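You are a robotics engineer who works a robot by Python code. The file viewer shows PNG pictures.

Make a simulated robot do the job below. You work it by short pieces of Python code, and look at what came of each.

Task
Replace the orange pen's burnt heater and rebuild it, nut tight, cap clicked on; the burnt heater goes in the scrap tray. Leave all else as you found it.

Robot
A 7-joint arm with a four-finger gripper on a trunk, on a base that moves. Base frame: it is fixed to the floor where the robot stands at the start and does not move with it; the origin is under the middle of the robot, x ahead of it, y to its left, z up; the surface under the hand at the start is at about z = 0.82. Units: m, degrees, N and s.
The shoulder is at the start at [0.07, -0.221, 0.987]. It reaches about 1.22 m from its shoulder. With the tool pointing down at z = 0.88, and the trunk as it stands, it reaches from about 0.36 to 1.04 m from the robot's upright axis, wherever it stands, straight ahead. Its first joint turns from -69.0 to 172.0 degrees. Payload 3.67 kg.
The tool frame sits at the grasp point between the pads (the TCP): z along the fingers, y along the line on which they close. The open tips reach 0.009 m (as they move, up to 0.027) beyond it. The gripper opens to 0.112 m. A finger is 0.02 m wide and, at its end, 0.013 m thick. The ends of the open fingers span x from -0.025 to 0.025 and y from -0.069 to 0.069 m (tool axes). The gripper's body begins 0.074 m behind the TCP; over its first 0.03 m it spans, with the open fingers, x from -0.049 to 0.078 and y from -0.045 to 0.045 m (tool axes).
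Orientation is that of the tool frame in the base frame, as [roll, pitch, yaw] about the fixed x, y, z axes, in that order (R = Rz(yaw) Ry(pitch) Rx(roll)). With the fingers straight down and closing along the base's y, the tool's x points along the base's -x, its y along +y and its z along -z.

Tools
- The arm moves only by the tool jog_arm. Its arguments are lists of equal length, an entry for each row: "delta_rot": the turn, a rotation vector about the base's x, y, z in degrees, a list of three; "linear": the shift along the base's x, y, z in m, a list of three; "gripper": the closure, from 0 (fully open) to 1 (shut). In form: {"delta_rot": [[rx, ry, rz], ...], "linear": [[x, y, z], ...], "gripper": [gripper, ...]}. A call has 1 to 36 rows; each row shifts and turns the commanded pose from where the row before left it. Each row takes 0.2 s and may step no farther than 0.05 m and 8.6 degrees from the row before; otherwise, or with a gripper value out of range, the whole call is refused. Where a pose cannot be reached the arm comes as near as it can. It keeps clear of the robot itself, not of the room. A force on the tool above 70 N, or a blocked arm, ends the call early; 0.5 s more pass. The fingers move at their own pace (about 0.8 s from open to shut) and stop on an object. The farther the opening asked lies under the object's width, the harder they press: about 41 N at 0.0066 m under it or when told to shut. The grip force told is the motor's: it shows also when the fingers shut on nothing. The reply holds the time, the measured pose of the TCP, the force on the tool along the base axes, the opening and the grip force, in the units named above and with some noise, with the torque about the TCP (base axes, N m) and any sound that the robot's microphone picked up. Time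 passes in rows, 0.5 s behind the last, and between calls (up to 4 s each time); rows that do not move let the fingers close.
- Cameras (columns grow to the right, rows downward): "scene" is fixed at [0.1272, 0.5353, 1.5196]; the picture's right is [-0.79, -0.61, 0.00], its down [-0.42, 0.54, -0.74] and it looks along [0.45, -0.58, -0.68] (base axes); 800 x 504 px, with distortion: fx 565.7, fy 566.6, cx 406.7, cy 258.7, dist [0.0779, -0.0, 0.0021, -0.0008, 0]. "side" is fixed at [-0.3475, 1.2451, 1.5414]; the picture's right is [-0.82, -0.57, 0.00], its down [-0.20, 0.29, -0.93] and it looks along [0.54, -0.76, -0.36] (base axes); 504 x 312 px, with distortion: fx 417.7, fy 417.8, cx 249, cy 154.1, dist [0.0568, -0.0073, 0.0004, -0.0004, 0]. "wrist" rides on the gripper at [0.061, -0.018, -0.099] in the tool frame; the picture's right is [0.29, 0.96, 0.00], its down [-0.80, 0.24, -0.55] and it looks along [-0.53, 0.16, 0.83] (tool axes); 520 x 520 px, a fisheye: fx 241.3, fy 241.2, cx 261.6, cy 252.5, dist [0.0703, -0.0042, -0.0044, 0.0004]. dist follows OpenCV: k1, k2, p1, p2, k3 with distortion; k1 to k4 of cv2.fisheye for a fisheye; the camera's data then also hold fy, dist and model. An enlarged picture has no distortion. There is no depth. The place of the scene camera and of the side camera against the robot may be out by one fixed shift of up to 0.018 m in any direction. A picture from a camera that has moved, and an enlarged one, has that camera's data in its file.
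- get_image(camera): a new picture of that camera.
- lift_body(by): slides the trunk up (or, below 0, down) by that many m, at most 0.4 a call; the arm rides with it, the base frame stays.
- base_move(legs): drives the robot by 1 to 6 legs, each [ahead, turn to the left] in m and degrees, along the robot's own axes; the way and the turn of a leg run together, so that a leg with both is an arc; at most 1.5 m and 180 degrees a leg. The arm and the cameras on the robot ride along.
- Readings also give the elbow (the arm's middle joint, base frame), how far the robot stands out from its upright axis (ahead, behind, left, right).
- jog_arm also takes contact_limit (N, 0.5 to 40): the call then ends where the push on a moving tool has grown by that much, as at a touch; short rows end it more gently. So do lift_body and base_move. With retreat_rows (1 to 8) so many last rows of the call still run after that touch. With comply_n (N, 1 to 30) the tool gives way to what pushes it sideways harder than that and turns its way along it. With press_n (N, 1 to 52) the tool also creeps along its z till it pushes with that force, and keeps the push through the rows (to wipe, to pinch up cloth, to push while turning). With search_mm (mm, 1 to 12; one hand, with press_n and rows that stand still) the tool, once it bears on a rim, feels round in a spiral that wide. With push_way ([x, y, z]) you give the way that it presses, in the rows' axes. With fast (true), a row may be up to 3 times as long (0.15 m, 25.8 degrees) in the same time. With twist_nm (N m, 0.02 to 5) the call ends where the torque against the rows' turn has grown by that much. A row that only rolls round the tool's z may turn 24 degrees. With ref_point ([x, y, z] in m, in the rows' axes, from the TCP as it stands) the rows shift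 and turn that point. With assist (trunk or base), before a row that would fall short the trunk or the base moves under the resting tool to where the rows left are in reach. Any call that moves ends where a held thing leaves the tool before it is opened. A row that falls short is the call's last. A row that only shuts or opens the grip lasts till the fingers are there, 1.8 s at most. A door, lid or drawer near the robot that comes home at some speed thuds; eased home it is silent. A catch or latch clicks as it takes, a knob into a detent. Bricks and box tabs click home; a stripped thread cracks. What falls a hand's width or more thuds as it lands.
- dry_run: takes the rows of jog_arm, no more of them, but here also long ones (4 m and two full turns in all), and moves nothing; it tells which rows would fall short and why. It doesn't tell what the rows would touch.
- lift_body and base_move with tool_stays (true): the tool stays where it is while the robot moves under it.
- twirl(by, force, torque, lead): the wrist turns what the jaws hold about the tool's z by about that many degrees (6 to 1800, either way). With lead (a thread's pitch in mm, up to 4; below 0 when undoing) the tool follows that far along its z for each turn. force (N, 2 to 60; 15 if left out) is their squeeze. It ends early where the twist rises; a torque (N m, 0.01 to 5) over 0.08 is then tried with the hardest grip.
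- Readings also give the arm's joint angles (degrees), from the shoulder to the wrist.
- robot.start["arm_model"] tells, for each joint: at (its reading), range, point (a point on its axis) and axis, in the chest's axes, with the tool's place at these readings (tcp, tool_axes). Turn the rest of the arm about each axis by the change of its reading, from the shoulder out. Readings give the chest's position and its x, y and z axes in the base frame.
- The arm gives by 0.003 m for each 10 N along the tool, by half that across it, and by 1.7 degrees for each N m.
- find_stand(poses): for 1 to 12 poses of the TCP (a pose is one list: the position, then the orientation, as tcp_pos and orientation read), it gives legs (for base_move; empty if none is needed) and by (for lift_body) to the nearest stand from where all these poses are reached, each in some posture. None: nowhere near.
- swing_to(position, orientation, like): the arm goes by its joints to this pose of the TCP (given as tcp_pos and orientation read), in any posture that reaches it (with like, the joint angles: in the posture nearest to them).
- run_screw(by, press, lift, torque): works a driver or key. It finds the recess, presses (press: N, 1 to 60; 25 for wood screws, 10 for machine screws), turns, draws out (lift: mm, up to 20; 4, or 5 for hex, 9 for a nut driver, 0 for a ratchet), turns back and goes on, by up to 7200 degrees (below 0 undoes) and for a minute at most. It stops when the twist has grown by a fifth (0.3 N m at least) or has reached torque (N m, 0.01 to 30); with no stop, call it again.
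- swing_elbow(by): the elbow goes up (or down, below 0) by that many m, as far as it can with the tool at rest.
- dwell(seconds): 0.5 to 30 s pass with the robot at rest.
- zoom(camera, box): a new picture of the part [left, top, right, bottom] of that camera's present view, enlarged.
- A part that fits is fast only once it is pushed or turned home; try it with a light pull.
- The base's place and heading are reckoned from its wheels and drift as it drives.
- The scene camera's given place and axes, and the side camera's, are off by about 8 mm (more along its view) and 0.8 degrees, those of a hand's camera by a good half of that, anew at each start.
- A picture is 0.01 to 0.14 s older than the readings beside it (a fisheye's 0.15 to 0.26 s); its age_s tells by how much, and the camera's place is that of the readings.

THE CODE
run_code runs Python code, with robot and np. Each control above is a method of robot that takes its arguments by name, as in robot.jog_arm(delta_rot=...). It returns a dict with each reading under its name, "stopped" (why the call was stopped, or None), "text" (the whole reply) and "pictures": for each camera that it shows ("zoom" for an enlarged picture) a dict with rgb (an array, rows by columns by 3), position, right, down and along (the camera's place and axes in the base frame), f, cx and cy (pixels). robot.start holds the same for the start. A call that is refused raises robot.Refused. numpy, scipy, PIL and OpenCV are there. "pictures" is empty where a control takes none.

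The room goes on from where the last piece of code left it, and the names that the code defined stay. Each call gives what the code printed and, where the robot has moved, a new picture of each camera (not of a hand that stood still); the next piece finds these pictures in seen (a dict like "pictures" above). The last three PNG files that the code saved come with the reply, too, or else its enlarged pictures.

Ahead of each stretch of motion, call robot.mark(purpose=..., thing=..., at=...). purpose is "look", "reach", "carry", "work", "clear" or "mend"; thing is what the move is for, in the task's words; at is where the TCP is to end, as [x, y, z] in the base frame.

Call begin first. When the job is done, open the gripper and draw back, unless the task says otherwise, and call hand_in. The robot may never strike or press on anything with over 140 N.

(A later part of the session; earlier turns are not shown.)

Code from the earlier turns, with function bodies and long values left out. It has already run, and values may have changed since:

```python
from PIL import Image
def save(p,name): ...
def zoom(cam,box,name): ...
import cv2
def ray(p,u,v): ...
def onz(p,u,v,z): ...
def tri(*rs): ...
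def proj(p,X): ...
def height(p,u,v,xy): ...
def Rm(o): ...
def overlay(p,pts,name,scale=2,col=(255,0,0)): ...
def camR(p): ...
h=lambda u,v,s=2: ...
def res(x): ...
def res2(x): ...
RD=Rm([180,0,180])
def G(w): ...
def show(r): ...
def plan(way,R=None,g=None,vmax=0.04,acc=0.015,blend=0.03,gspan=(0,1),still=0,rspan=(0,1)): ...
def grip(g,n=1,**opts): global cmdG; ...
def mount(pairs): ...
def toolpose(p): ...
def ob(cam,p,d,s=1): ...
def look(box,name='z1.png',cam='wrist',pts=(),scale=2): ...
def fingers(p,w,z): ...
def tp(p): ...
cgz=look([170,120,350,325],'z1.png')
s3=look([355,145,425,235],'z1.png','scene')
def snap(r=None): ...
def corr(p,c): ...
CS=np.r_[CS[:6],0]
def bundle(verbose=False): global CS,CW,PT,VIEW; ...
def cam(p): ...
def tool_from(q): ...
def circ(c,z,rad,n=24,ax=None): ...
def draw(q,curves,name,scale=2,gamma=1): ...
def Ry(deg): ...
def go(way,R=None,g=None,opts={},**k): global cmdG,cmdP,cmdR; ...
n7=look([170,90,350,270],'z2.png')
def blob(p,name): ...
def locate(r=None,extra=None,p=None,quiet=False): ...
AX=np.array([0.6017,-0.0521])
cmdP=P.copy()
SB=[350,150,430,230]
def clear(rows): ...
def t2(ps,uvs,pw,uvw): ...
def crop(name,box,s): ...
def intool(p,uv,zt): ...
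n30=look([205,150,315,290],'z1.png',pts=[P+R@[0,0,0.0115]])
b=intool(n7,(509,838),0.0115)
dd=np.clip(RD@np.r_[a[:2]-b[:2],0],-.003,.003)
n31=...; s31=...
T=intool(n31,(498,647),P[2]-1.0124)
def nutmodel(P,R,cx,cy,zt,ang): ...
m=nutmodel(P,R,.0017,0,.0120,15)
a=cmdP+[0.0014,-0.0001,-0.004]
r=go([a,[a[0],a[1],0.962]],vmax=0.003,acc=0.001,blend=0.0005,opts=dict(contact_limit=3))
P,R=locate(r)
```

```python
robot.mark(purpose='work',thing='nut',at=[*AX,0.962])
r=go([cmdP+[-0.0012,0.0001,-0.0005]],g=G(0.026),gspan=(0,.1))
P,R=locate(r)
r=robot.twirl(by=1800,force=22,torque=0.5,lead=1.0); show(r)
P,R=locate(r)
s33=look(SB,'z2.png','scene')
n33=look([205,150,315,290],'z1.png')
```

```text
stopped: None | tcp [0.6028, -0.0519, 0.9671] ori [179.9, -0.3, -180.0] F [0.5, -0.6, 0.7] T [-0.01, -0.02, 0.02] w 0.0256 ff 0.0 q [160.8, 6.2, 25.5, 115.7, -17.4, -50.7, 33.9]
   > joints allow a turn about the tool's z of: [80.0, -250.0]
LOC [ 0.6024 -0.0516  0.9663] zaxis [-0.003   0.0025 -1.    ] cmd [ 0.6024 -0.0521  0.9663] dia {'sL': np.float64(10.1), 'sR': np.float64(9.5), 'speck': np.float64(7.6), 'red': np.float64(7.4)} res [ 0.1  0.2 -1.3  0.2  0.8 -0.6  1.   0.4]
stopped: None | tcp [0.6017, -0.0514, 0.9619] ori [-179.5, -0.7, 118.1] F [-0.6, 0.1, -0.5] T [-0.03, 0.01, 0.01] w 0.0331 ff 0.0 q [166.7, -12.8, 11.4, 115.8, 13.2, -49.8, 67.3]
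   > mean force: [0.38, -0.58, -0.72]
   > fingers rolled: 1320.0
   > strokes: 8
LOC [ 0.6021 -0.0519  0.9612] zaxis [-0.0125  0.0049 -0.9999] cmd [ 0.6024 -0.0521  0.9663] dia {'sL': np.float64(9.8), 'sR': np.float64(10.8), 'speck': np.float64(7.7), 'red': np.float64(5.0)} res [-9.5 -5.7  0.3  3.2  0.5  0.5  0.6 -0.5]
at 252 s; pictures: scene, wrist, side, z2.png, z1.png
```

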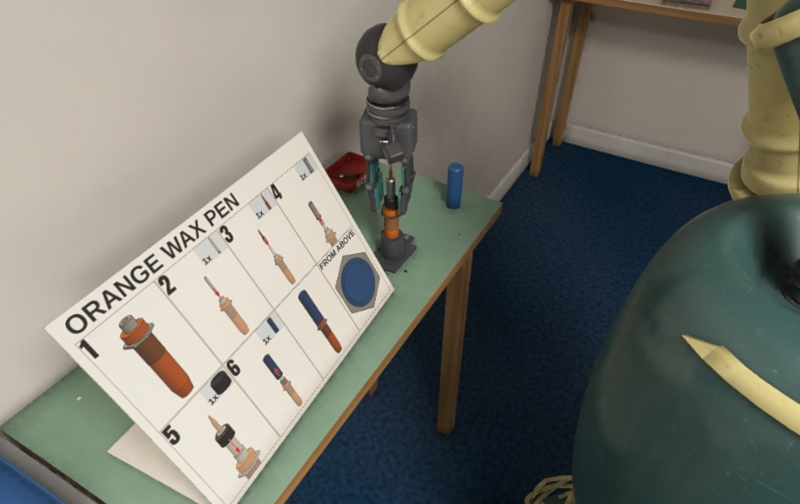

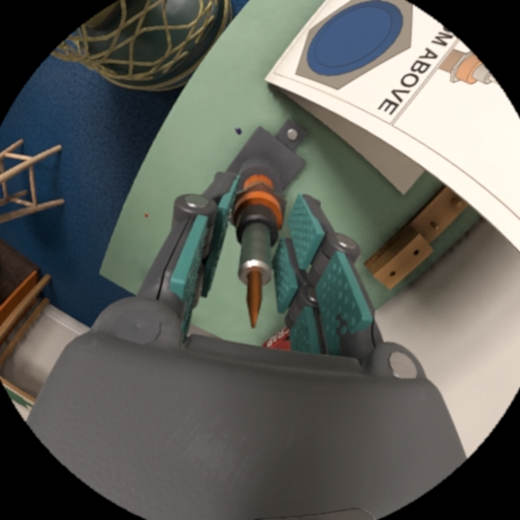

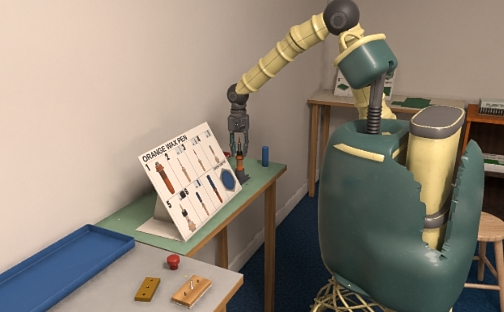

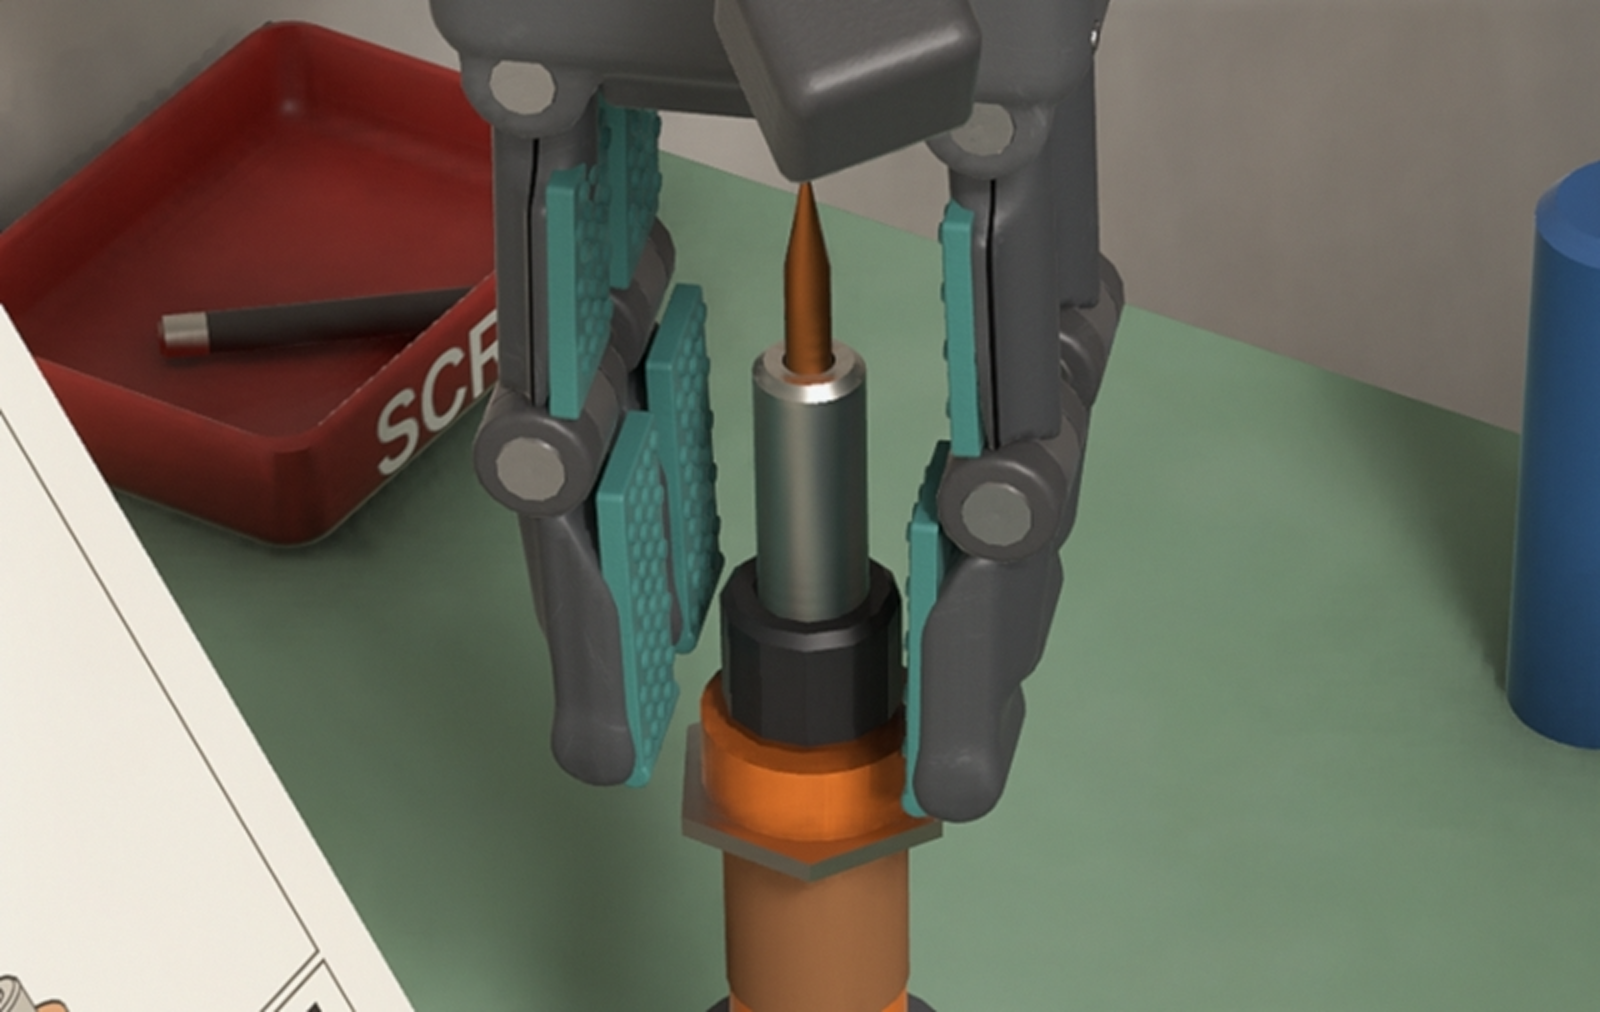

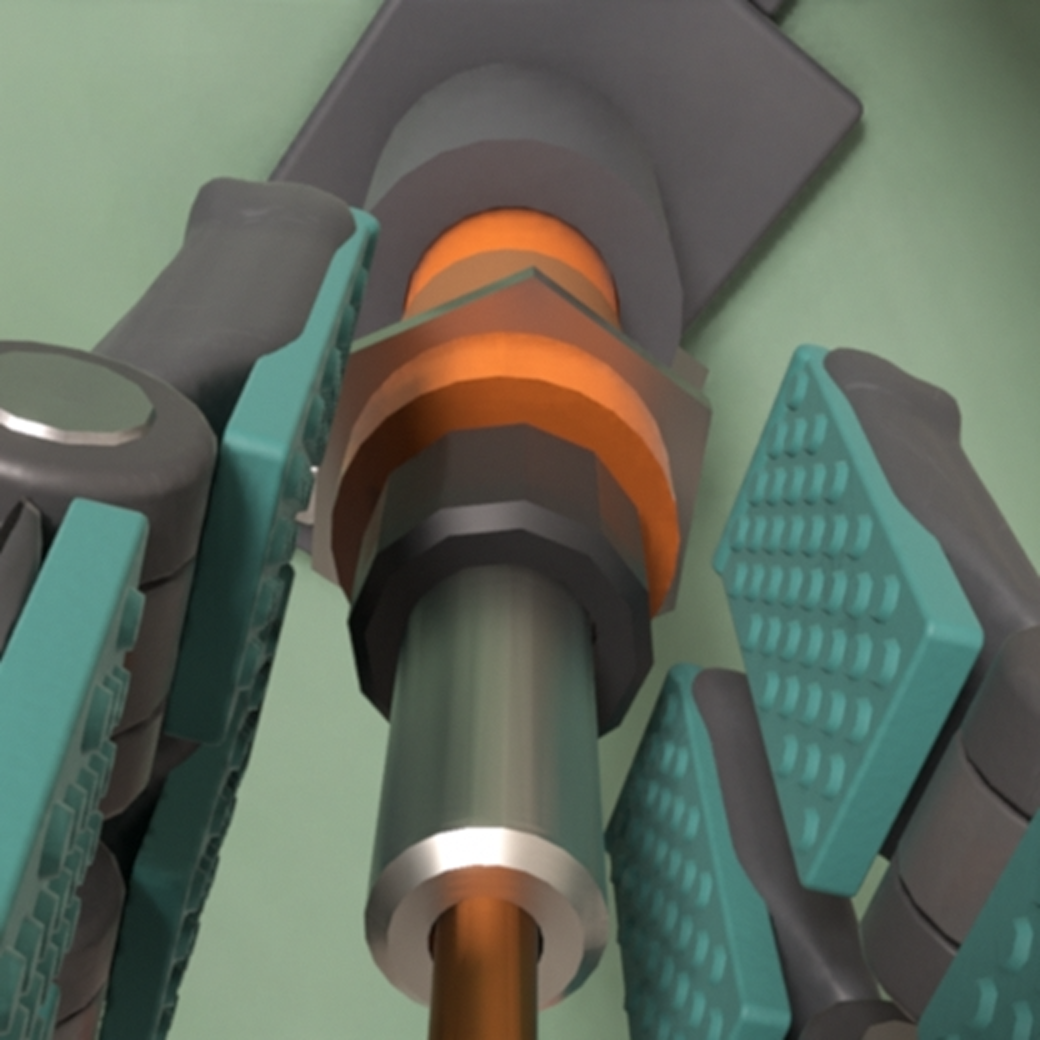

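```python
def nutcmp(name='z3.png'):
    p=robot.zoom(camera='scene',box=[355,145,425,235])['pictures']['zoom']; return p
c1_=nutcmp()
robot.mark(purpose='work',thing='nut',at=[*AX,0.961])
r=robot.twirl(by=540,force=22,torque=0.5,lead=1.0); show(r); print(r['text'])
P,R=locate(r)
c2_=nutcmp()
im=np.hstack([x['rgb'][260:400,350:460] for x in(s3,c1_,c2_)]);Image.fromarray((255*(cv2.resize(im,None,fx=5,fy=5,interpolation=cv2.INTER_CUBIC)/255.)**.6).astype(np.uint8)).save('z3.png')
n34=look([205,150,315,290],'z1.png')
```

```text
stopped: the twist at the wrist rose to the torque asked for | tcp [0.6021, -0.0523, 0.9604] ori [179.2, -0.3, -142.5] F [0.4, 0.5, 0.1] T [-0.02, -0.01, 0.02] w 0.0324 ff 0.0 q [153.0, 18.2, 36.8, 115.9, -35.2, -57.0, 12.6]
   > mean force: [-0.67, 0.4, -0.19]
   > fingers rolled: 139.0
   > strokes: 3
   > stopped: the twist at the wrist rose to the torque asked for
time_s: 268.8
tcp_pos: [0.6021, -0.0523, 0.9604]
orientation: [179.2, -0.3, -142.5]
wrist_force: [0.4, 0.5, 0.1]
mean force: [-0.67, 0.4, -0.19]
ft_torque: [-0.02, -0.01, 0.02]
gripper_width: 0.0324
finger_force: 0.0
joint angles: [153.0, 18.2, 36.8, 115.9, -35.2, -57.0, 12.6]
elbow: [0.3236, -0.3635, 1.4182]
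trunk travel left (down, up): [-0.435, 0.405]
robot x, y, heading: [-0.0002, -0.0015, -0.3]
stands out: [0.673, 0.28, 0.3, 0.452]
chest position: [0.0001, -0.0015, 0.9877]
chest axes: [[1.0, -0.0001, -0.0001], [0.0001, 1.0, 0.0004], [0.0001, -0.0004, 1.0]]
fingers rolled: 139.0
strokes: 3
stopped: the twist at the wrist rose to the torque asked for
LOC [ 0.6023 -0.0525  0.9612] zaxis [-0.0124  0.01   -0.9999] cmd [ 0.6024 -0.0521  0.9663] dia {'sL': np.float64(11.0), 'sR': np.float64(7.3), 'speck': np.float64(7.0)} res [-0.2  0.3  0.3 -0.5]
at 269 s; pictures: scene, wrist, side, z3.png, z1.png
```

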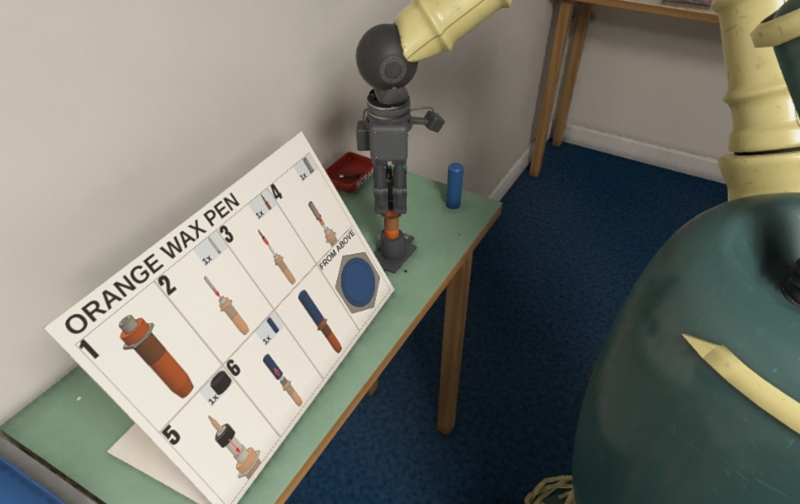

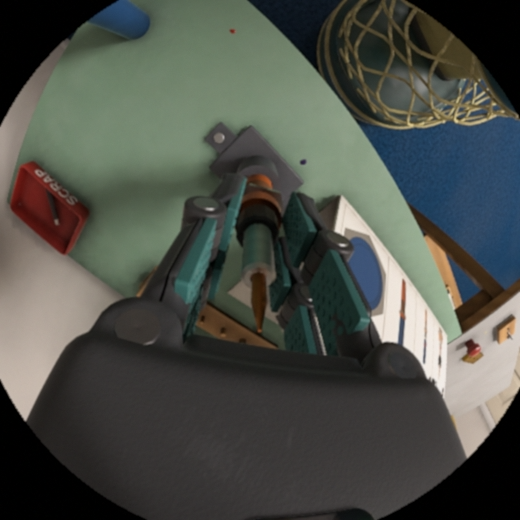

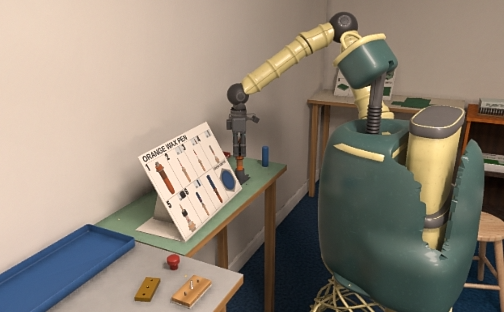

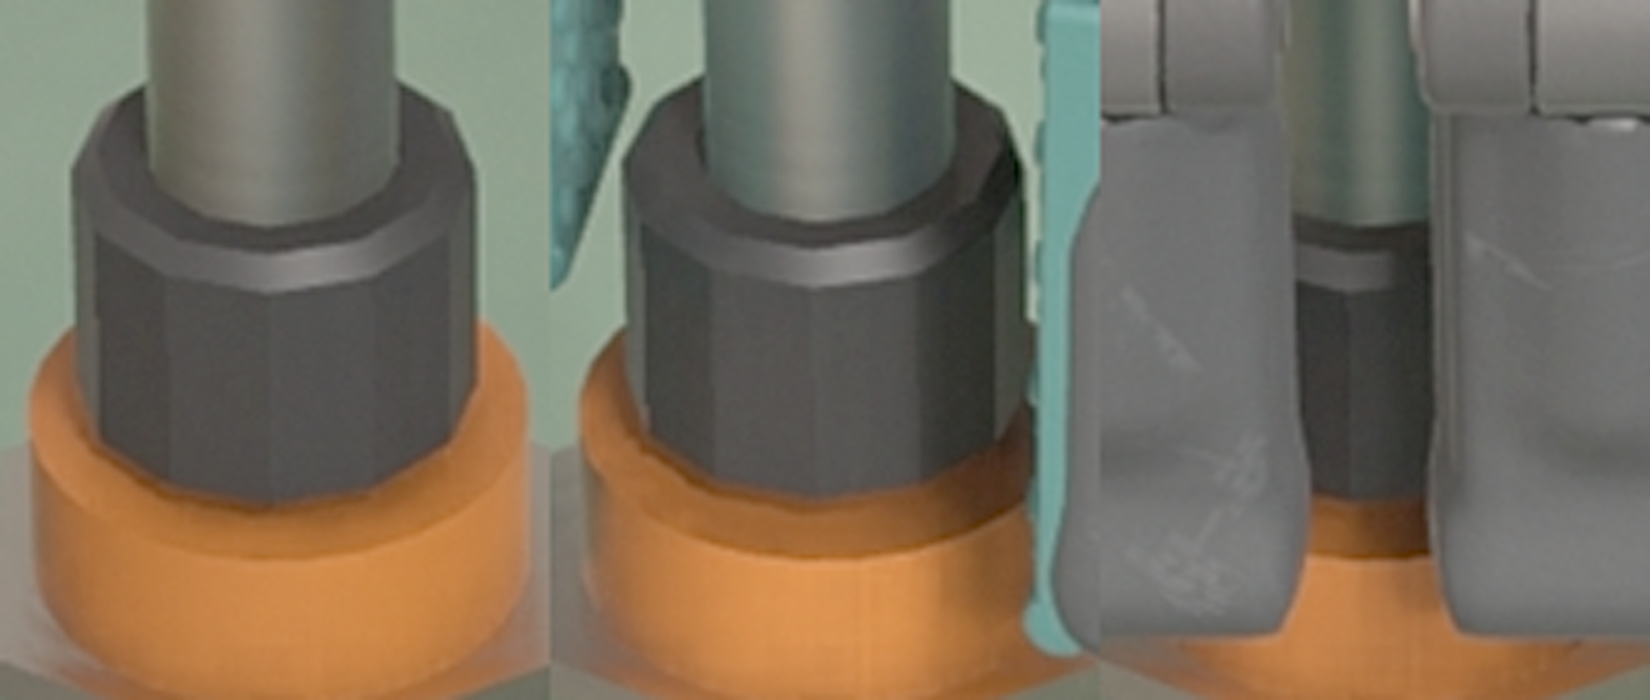

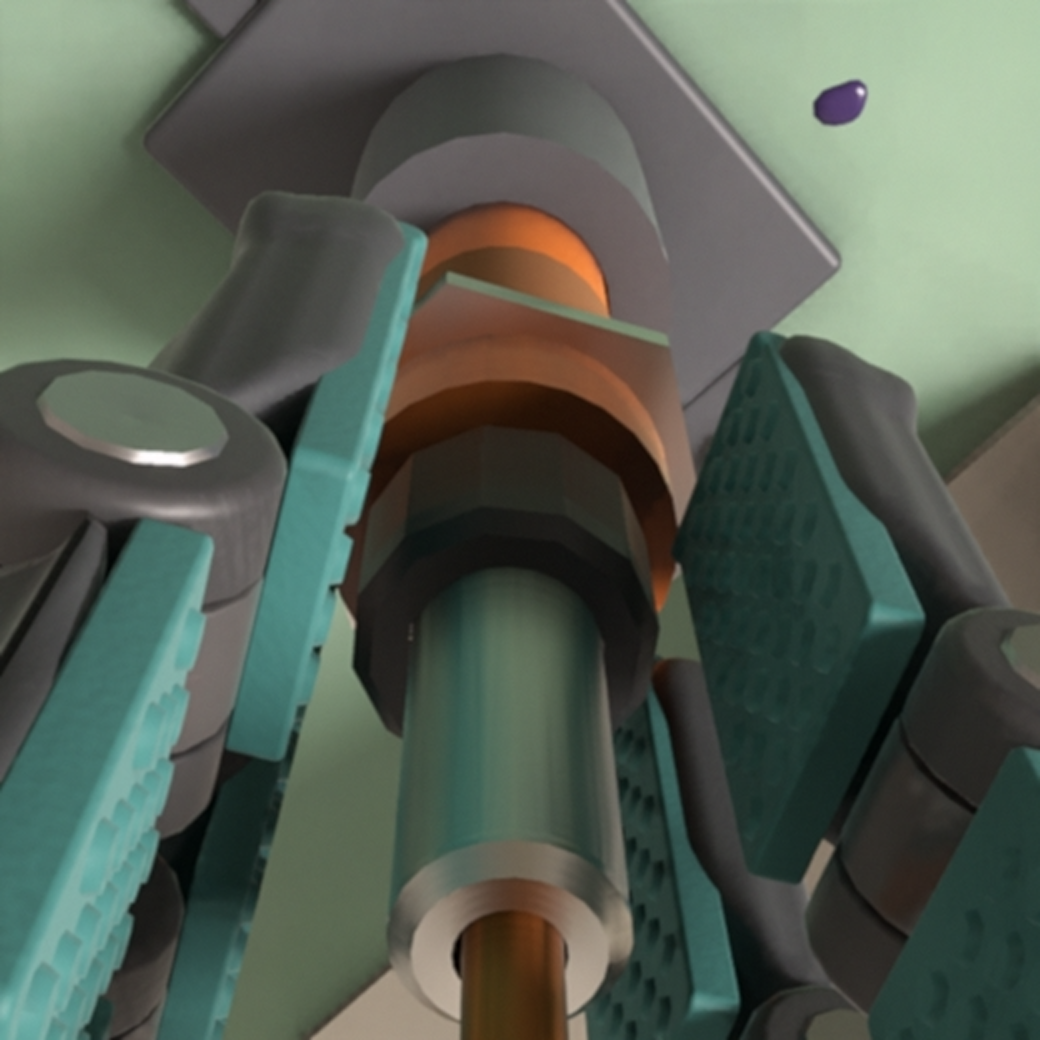

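```python
cmdP,cmdR=P.copy(),R.copy(); cmdG=G(0.0324)
CG=np.array([0.5996,-0.2447,0.8972])
robot.mark(purpose='reach',thing='cap',at=CG.tolist())
r=go([[cmdP[0],cmdP[1],1.075],[CG[0],CG[1],1.04],CG],R=RD,rspan=(.25,.65),g=G(0.045),gspan=(.0,.05),blend=0.028,acc=0.01,vmax=0.04)
P,R=locate(r)
n35=look([170,120,350,325],'z1.png')
c3_=nutcmp()
im=np.hstack([x['rgb'][90:420,340:470] for x in(s3,c3_)]);Image.fromarray((255*(cv2.resize(im,None,fx=3,fy=3,interpolation=cv2.INTER_CUBIC)/255.)**.7).astype(np.uint8)).save('z3.png')
```

```text
stopped: None | tcp [0.6005, -0.2436, 0.8963] ori [180.0, 0.1, -179.9] F [-0.8, 1.0, -0.4] T [-0.02, 0.01, -0.03] w 0.0452 ff 0.1 q [158.8, 25.5, 14.5, 122.6, -39.9, -48.5, 34.3]
   > joints allow a turn about the tool's z of: [180.0, -230.0]
LOC [ 0.5999 -0.2433  0.8975] zaxis [ 0.0018  0.0011 -1.    ] cmd [ 0.5996 -0.2447  0.8972] dia {'sL': np.float64(9.8), 'speck': np.float64(8.7), 'red': np.float64(5.8)} res [ 0.2  0.2 -0.2 -1. ]
at 272 s; pictures: scene, wrist, side, z1.png, z3.png
```

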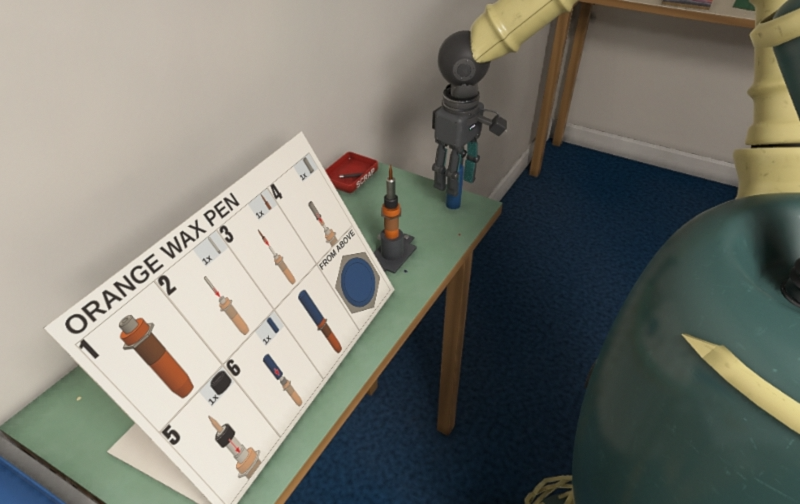

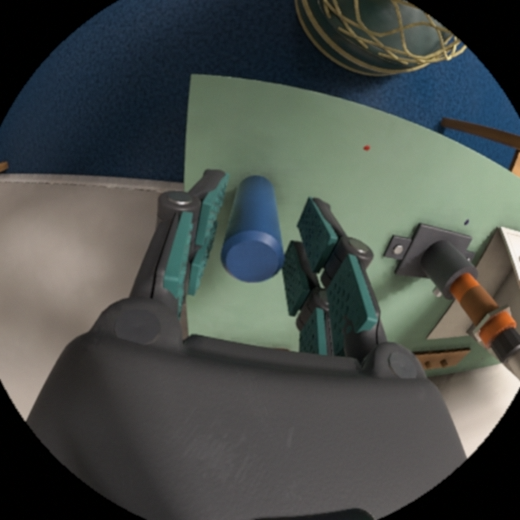

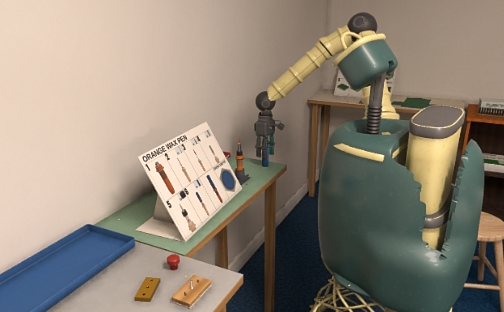

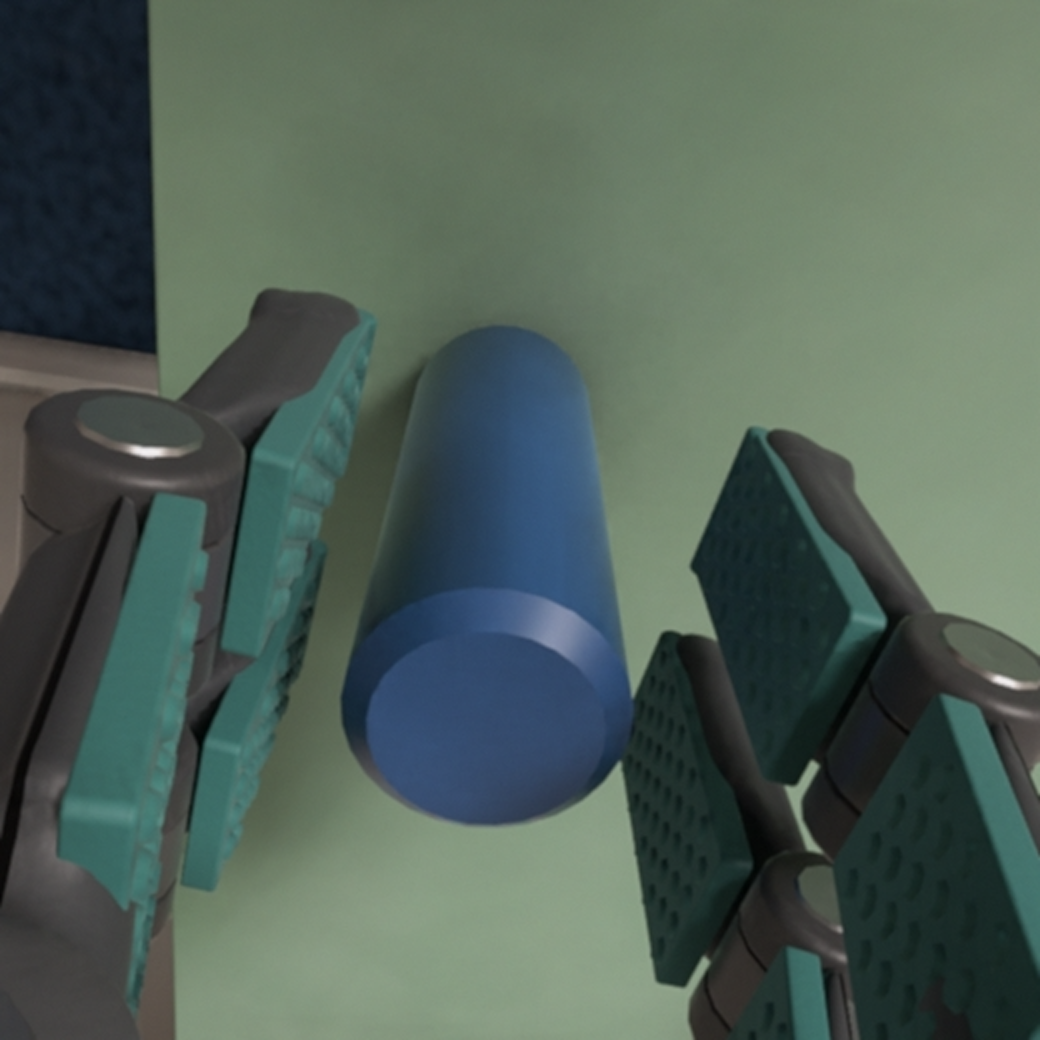

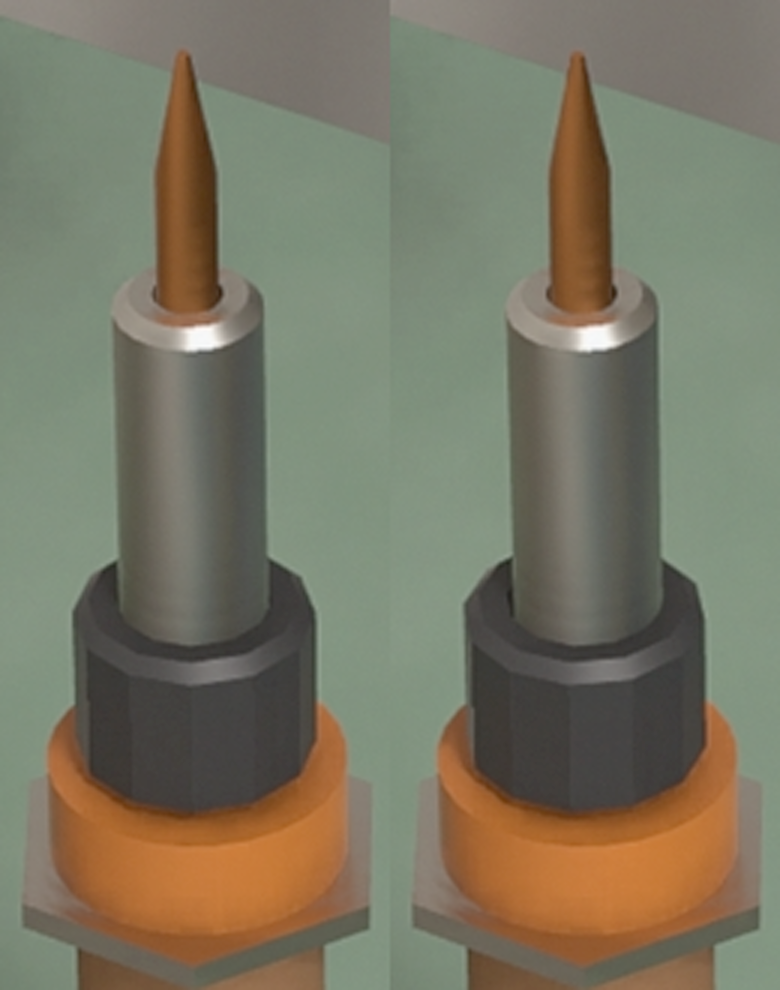

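```python
a=intool(n35,(486,726),-0.0145); b=intool(cgz,(503,745),-0.0150); print(a,b)
dd=np.clip(RD@np.r_[a[:2]-b[:2],0],-.003,.003); print(dd)
cmdP=np.array([0.5999,-0.2435,0.8974])
robot.mark(purpose='reach',thing='cap',at=(cmdP+dd).tolist())
r=go([cmdP+dd],g=G(0.034))
r=grip([G(0.028),G(0.02),G(0.02)])
cap_hold2=look([170,120,350,325],'z3.png')
if 0.026<r['gripper_width']<0.030:
    CO=np.array([0.6015,-0.0522,1.045])
    robot.mark(purpose='carry',thing='cap',at=CO.tolist())
    r=go([[cmdP[0],cmdP[1],1.11],[CO[0],CO[1],1.135],CO],blend=0.03,acc=0.008,vmax=0.04)
    P,R=locate(r)
    s36=look(SB,'z2.png','scene')
    n36=look([170,120,350,325],'z1.png')
```

```text
[ 0.0012 -0.0024 -0.0145] [-0.0002 -0.0003 -0.015 ]
[-0.0014 -0.0021 -0.    ]
stopped: None | tcp [0.5976, -0.2458, 0.8972] ori [180.0, 0.1, -179.9] F [0.0, 0.7, 0.7] T [0.03, -0.02, -0.01] w 0.0344 ff 0.0 q [159.0, 25.7, 14.3, 122.7, -40.0, -48.5, 34.1]
   > joints allow a turn about the tool's z of: [180.0, -230.0]
stopped: None | tcp [0.5983, -0.2456, 0.8969] ori [179.9, 0.1, -179.9] F [-0.8, -0.4, 0.6] T [-0.01, -0.05, 0.0] w 0.0286 ff 34.9 q [159.1, 25.8, 14.3, 122.7, -39.9, -48.5, 34.0]
   > mean force: [0.05, 0.32, 0.15]
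   > joints allow a turn about the tool's z of: [180.0, -230.0]
stopped: None | tcp [0.6015, -0.0521, 1.045] ori [-179.9, -0.1, -179.9] F [-0.7, -0.1, -0.6] T [-0.02, -0.01, 0.03] w 0.0286 ff 35.3 q [154.9, 22.2, 42.9, 111.6, -35.7, -67.8, 51.4]
   > joints allow a turn about the tool's z of: [150.0, -250.0]
LOC [ 0.6013 -0.0527  1.0451] zaxis [-0.0016 -0.0023 -1.    ] cmd [ 0.6015 -0.0522  1.045 ] dia {'sL': np.float64(10.4), 'sR': np.float64(9.7), 'speck': np.float64(7.6), 'red': np.float64(6.7)} res [-0.9 -0.1 -0.2  1.   1.1 -1.2  0.1 -0.4]
at 278 s; pictures: scene, wrist, side, z3.png, z2.png, z1.png
```

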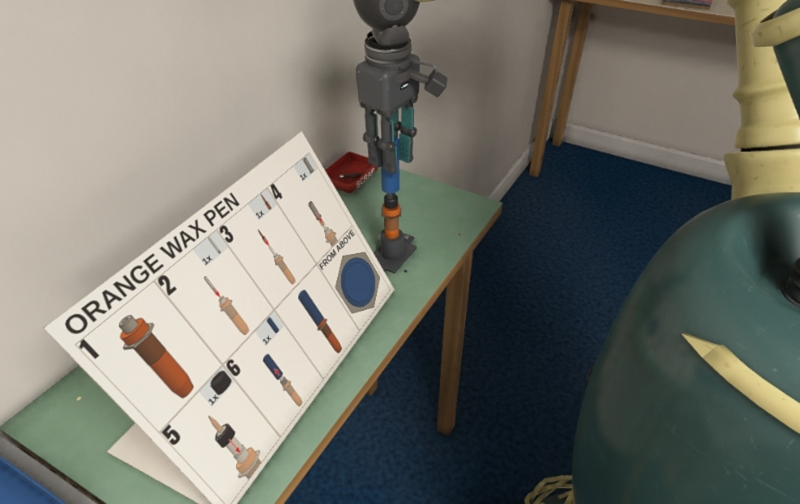

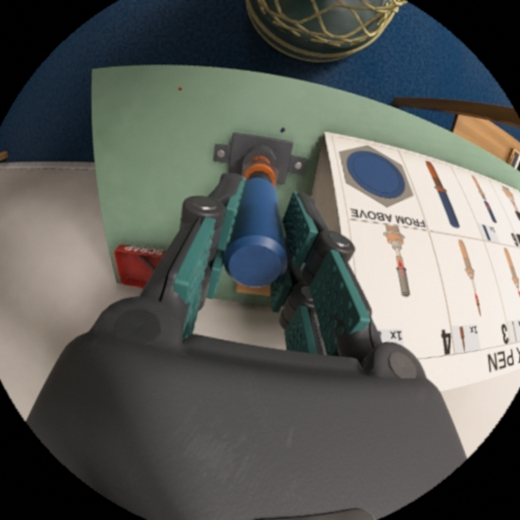

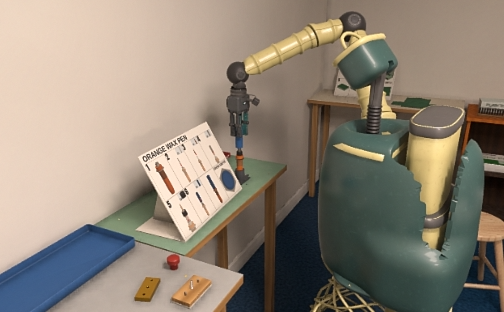

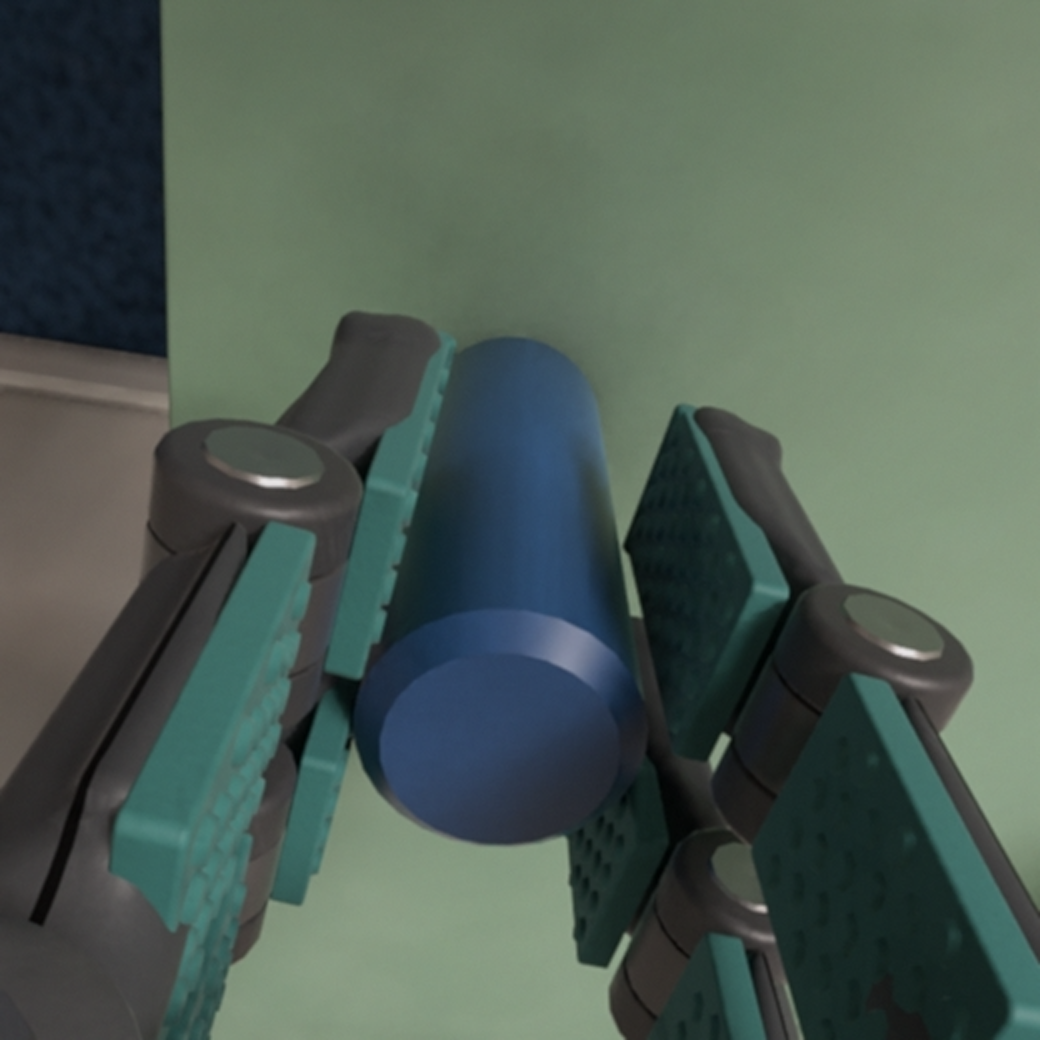

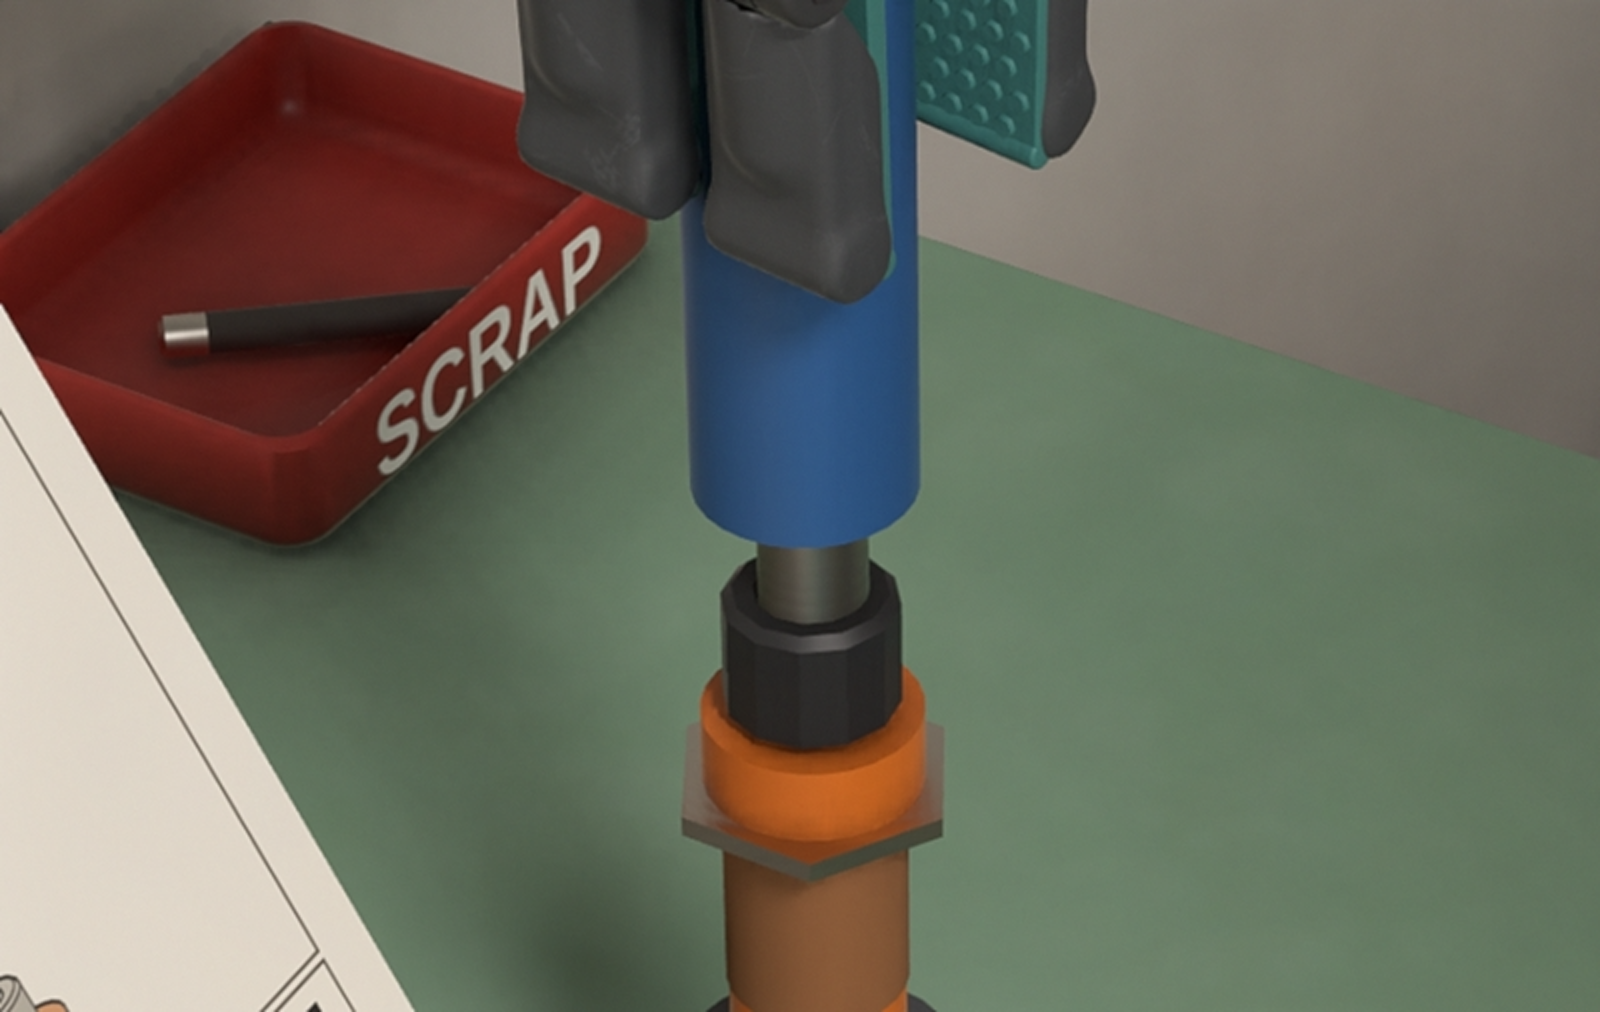

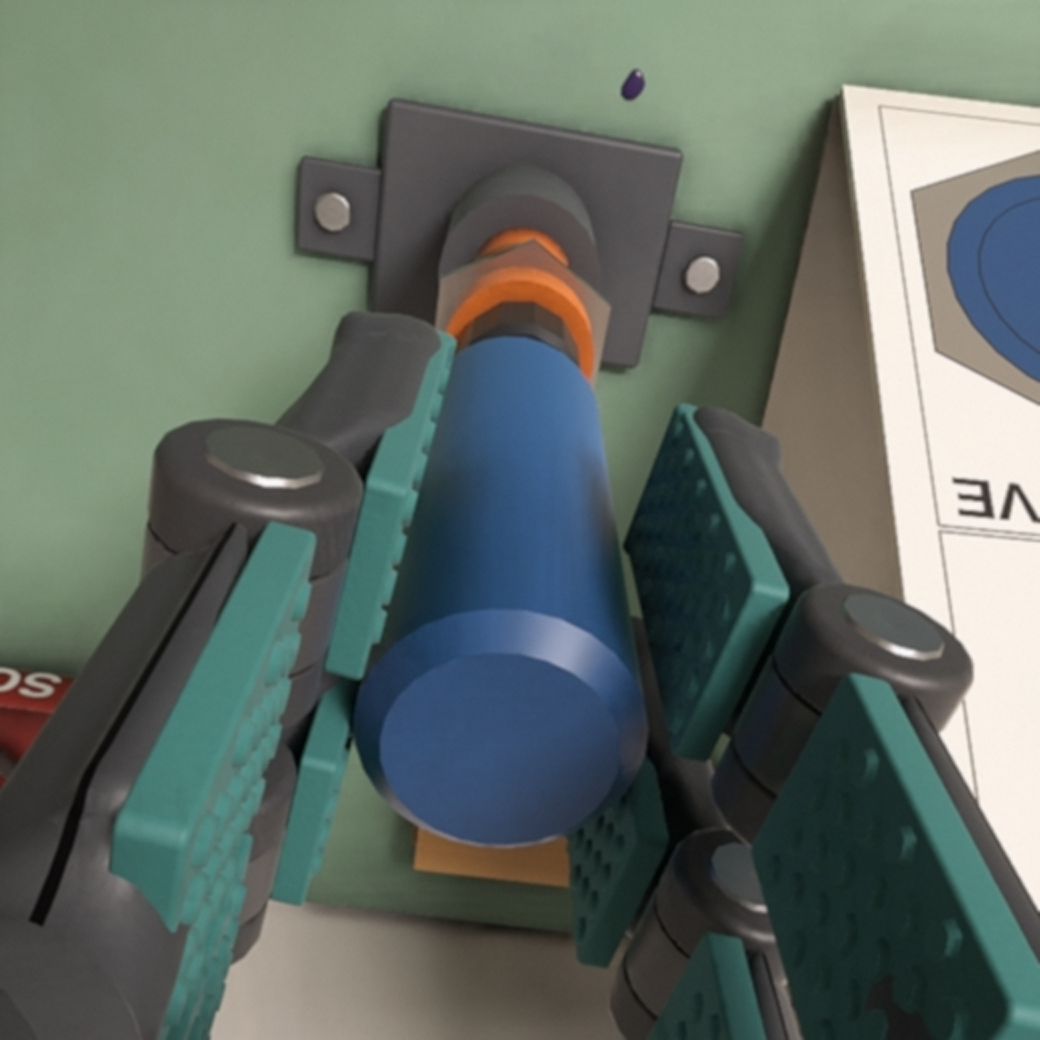

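```python
robot.mark(purpose='work',thing='cap',at=[0.6008,-0.0517,1.008])
a=cmdP+[-0.0008,0.0005,-0.005]
r=go([a,[a[0],a[1],1.005]],vmax=0.003,acc=0.001,blend=0.0005,opts=dict(contact_limit=4))
P,R=locate(r)
s37=look(SB,'z2.png','scene')
n37=look([170,120,350,325],'z1.png')
```

```text
stopped: stopped in row 15: the force on the tool changed by as much as was asked; the commanded pose now lies on the row's line, as far along as the tool got | tcp [0.6007, -0.0519, 1.0104] ori [-179.9, -0.1, -179.9] F [-0.8, 1.0, 1.5] T [0.05, 0.0, 0.04] w 0.0286 ff 35.3 q [153.5, 21.7, 41.8, 113.7, -37.2, -64.3, 52.5]
   > joints allow a turn about the tool's z of: [160.0, -250.0]
   > stopped in row 15: the force on the tool changed by as much as was asked; the commanded pose now lies on the row's line, as far along as the tool got
LOC [ 0.6009 -0.052   1.0103] zaxis [-0.0017 -0.0016 -1.    ] cmd [ 0.6007 -0.0517  1.0105] dia {'sL': np.float64(10.3), 'sR': np.float64(9.7), 'speck': np.float64(7.6), 'red': np.float64(7.0)} res [ 0.  -0.2 -1.8  0.4  0.3 -0.5  0.9  0.1]
at 282 s; pictures: scene, wrist, side, z2.png, z1.png
```

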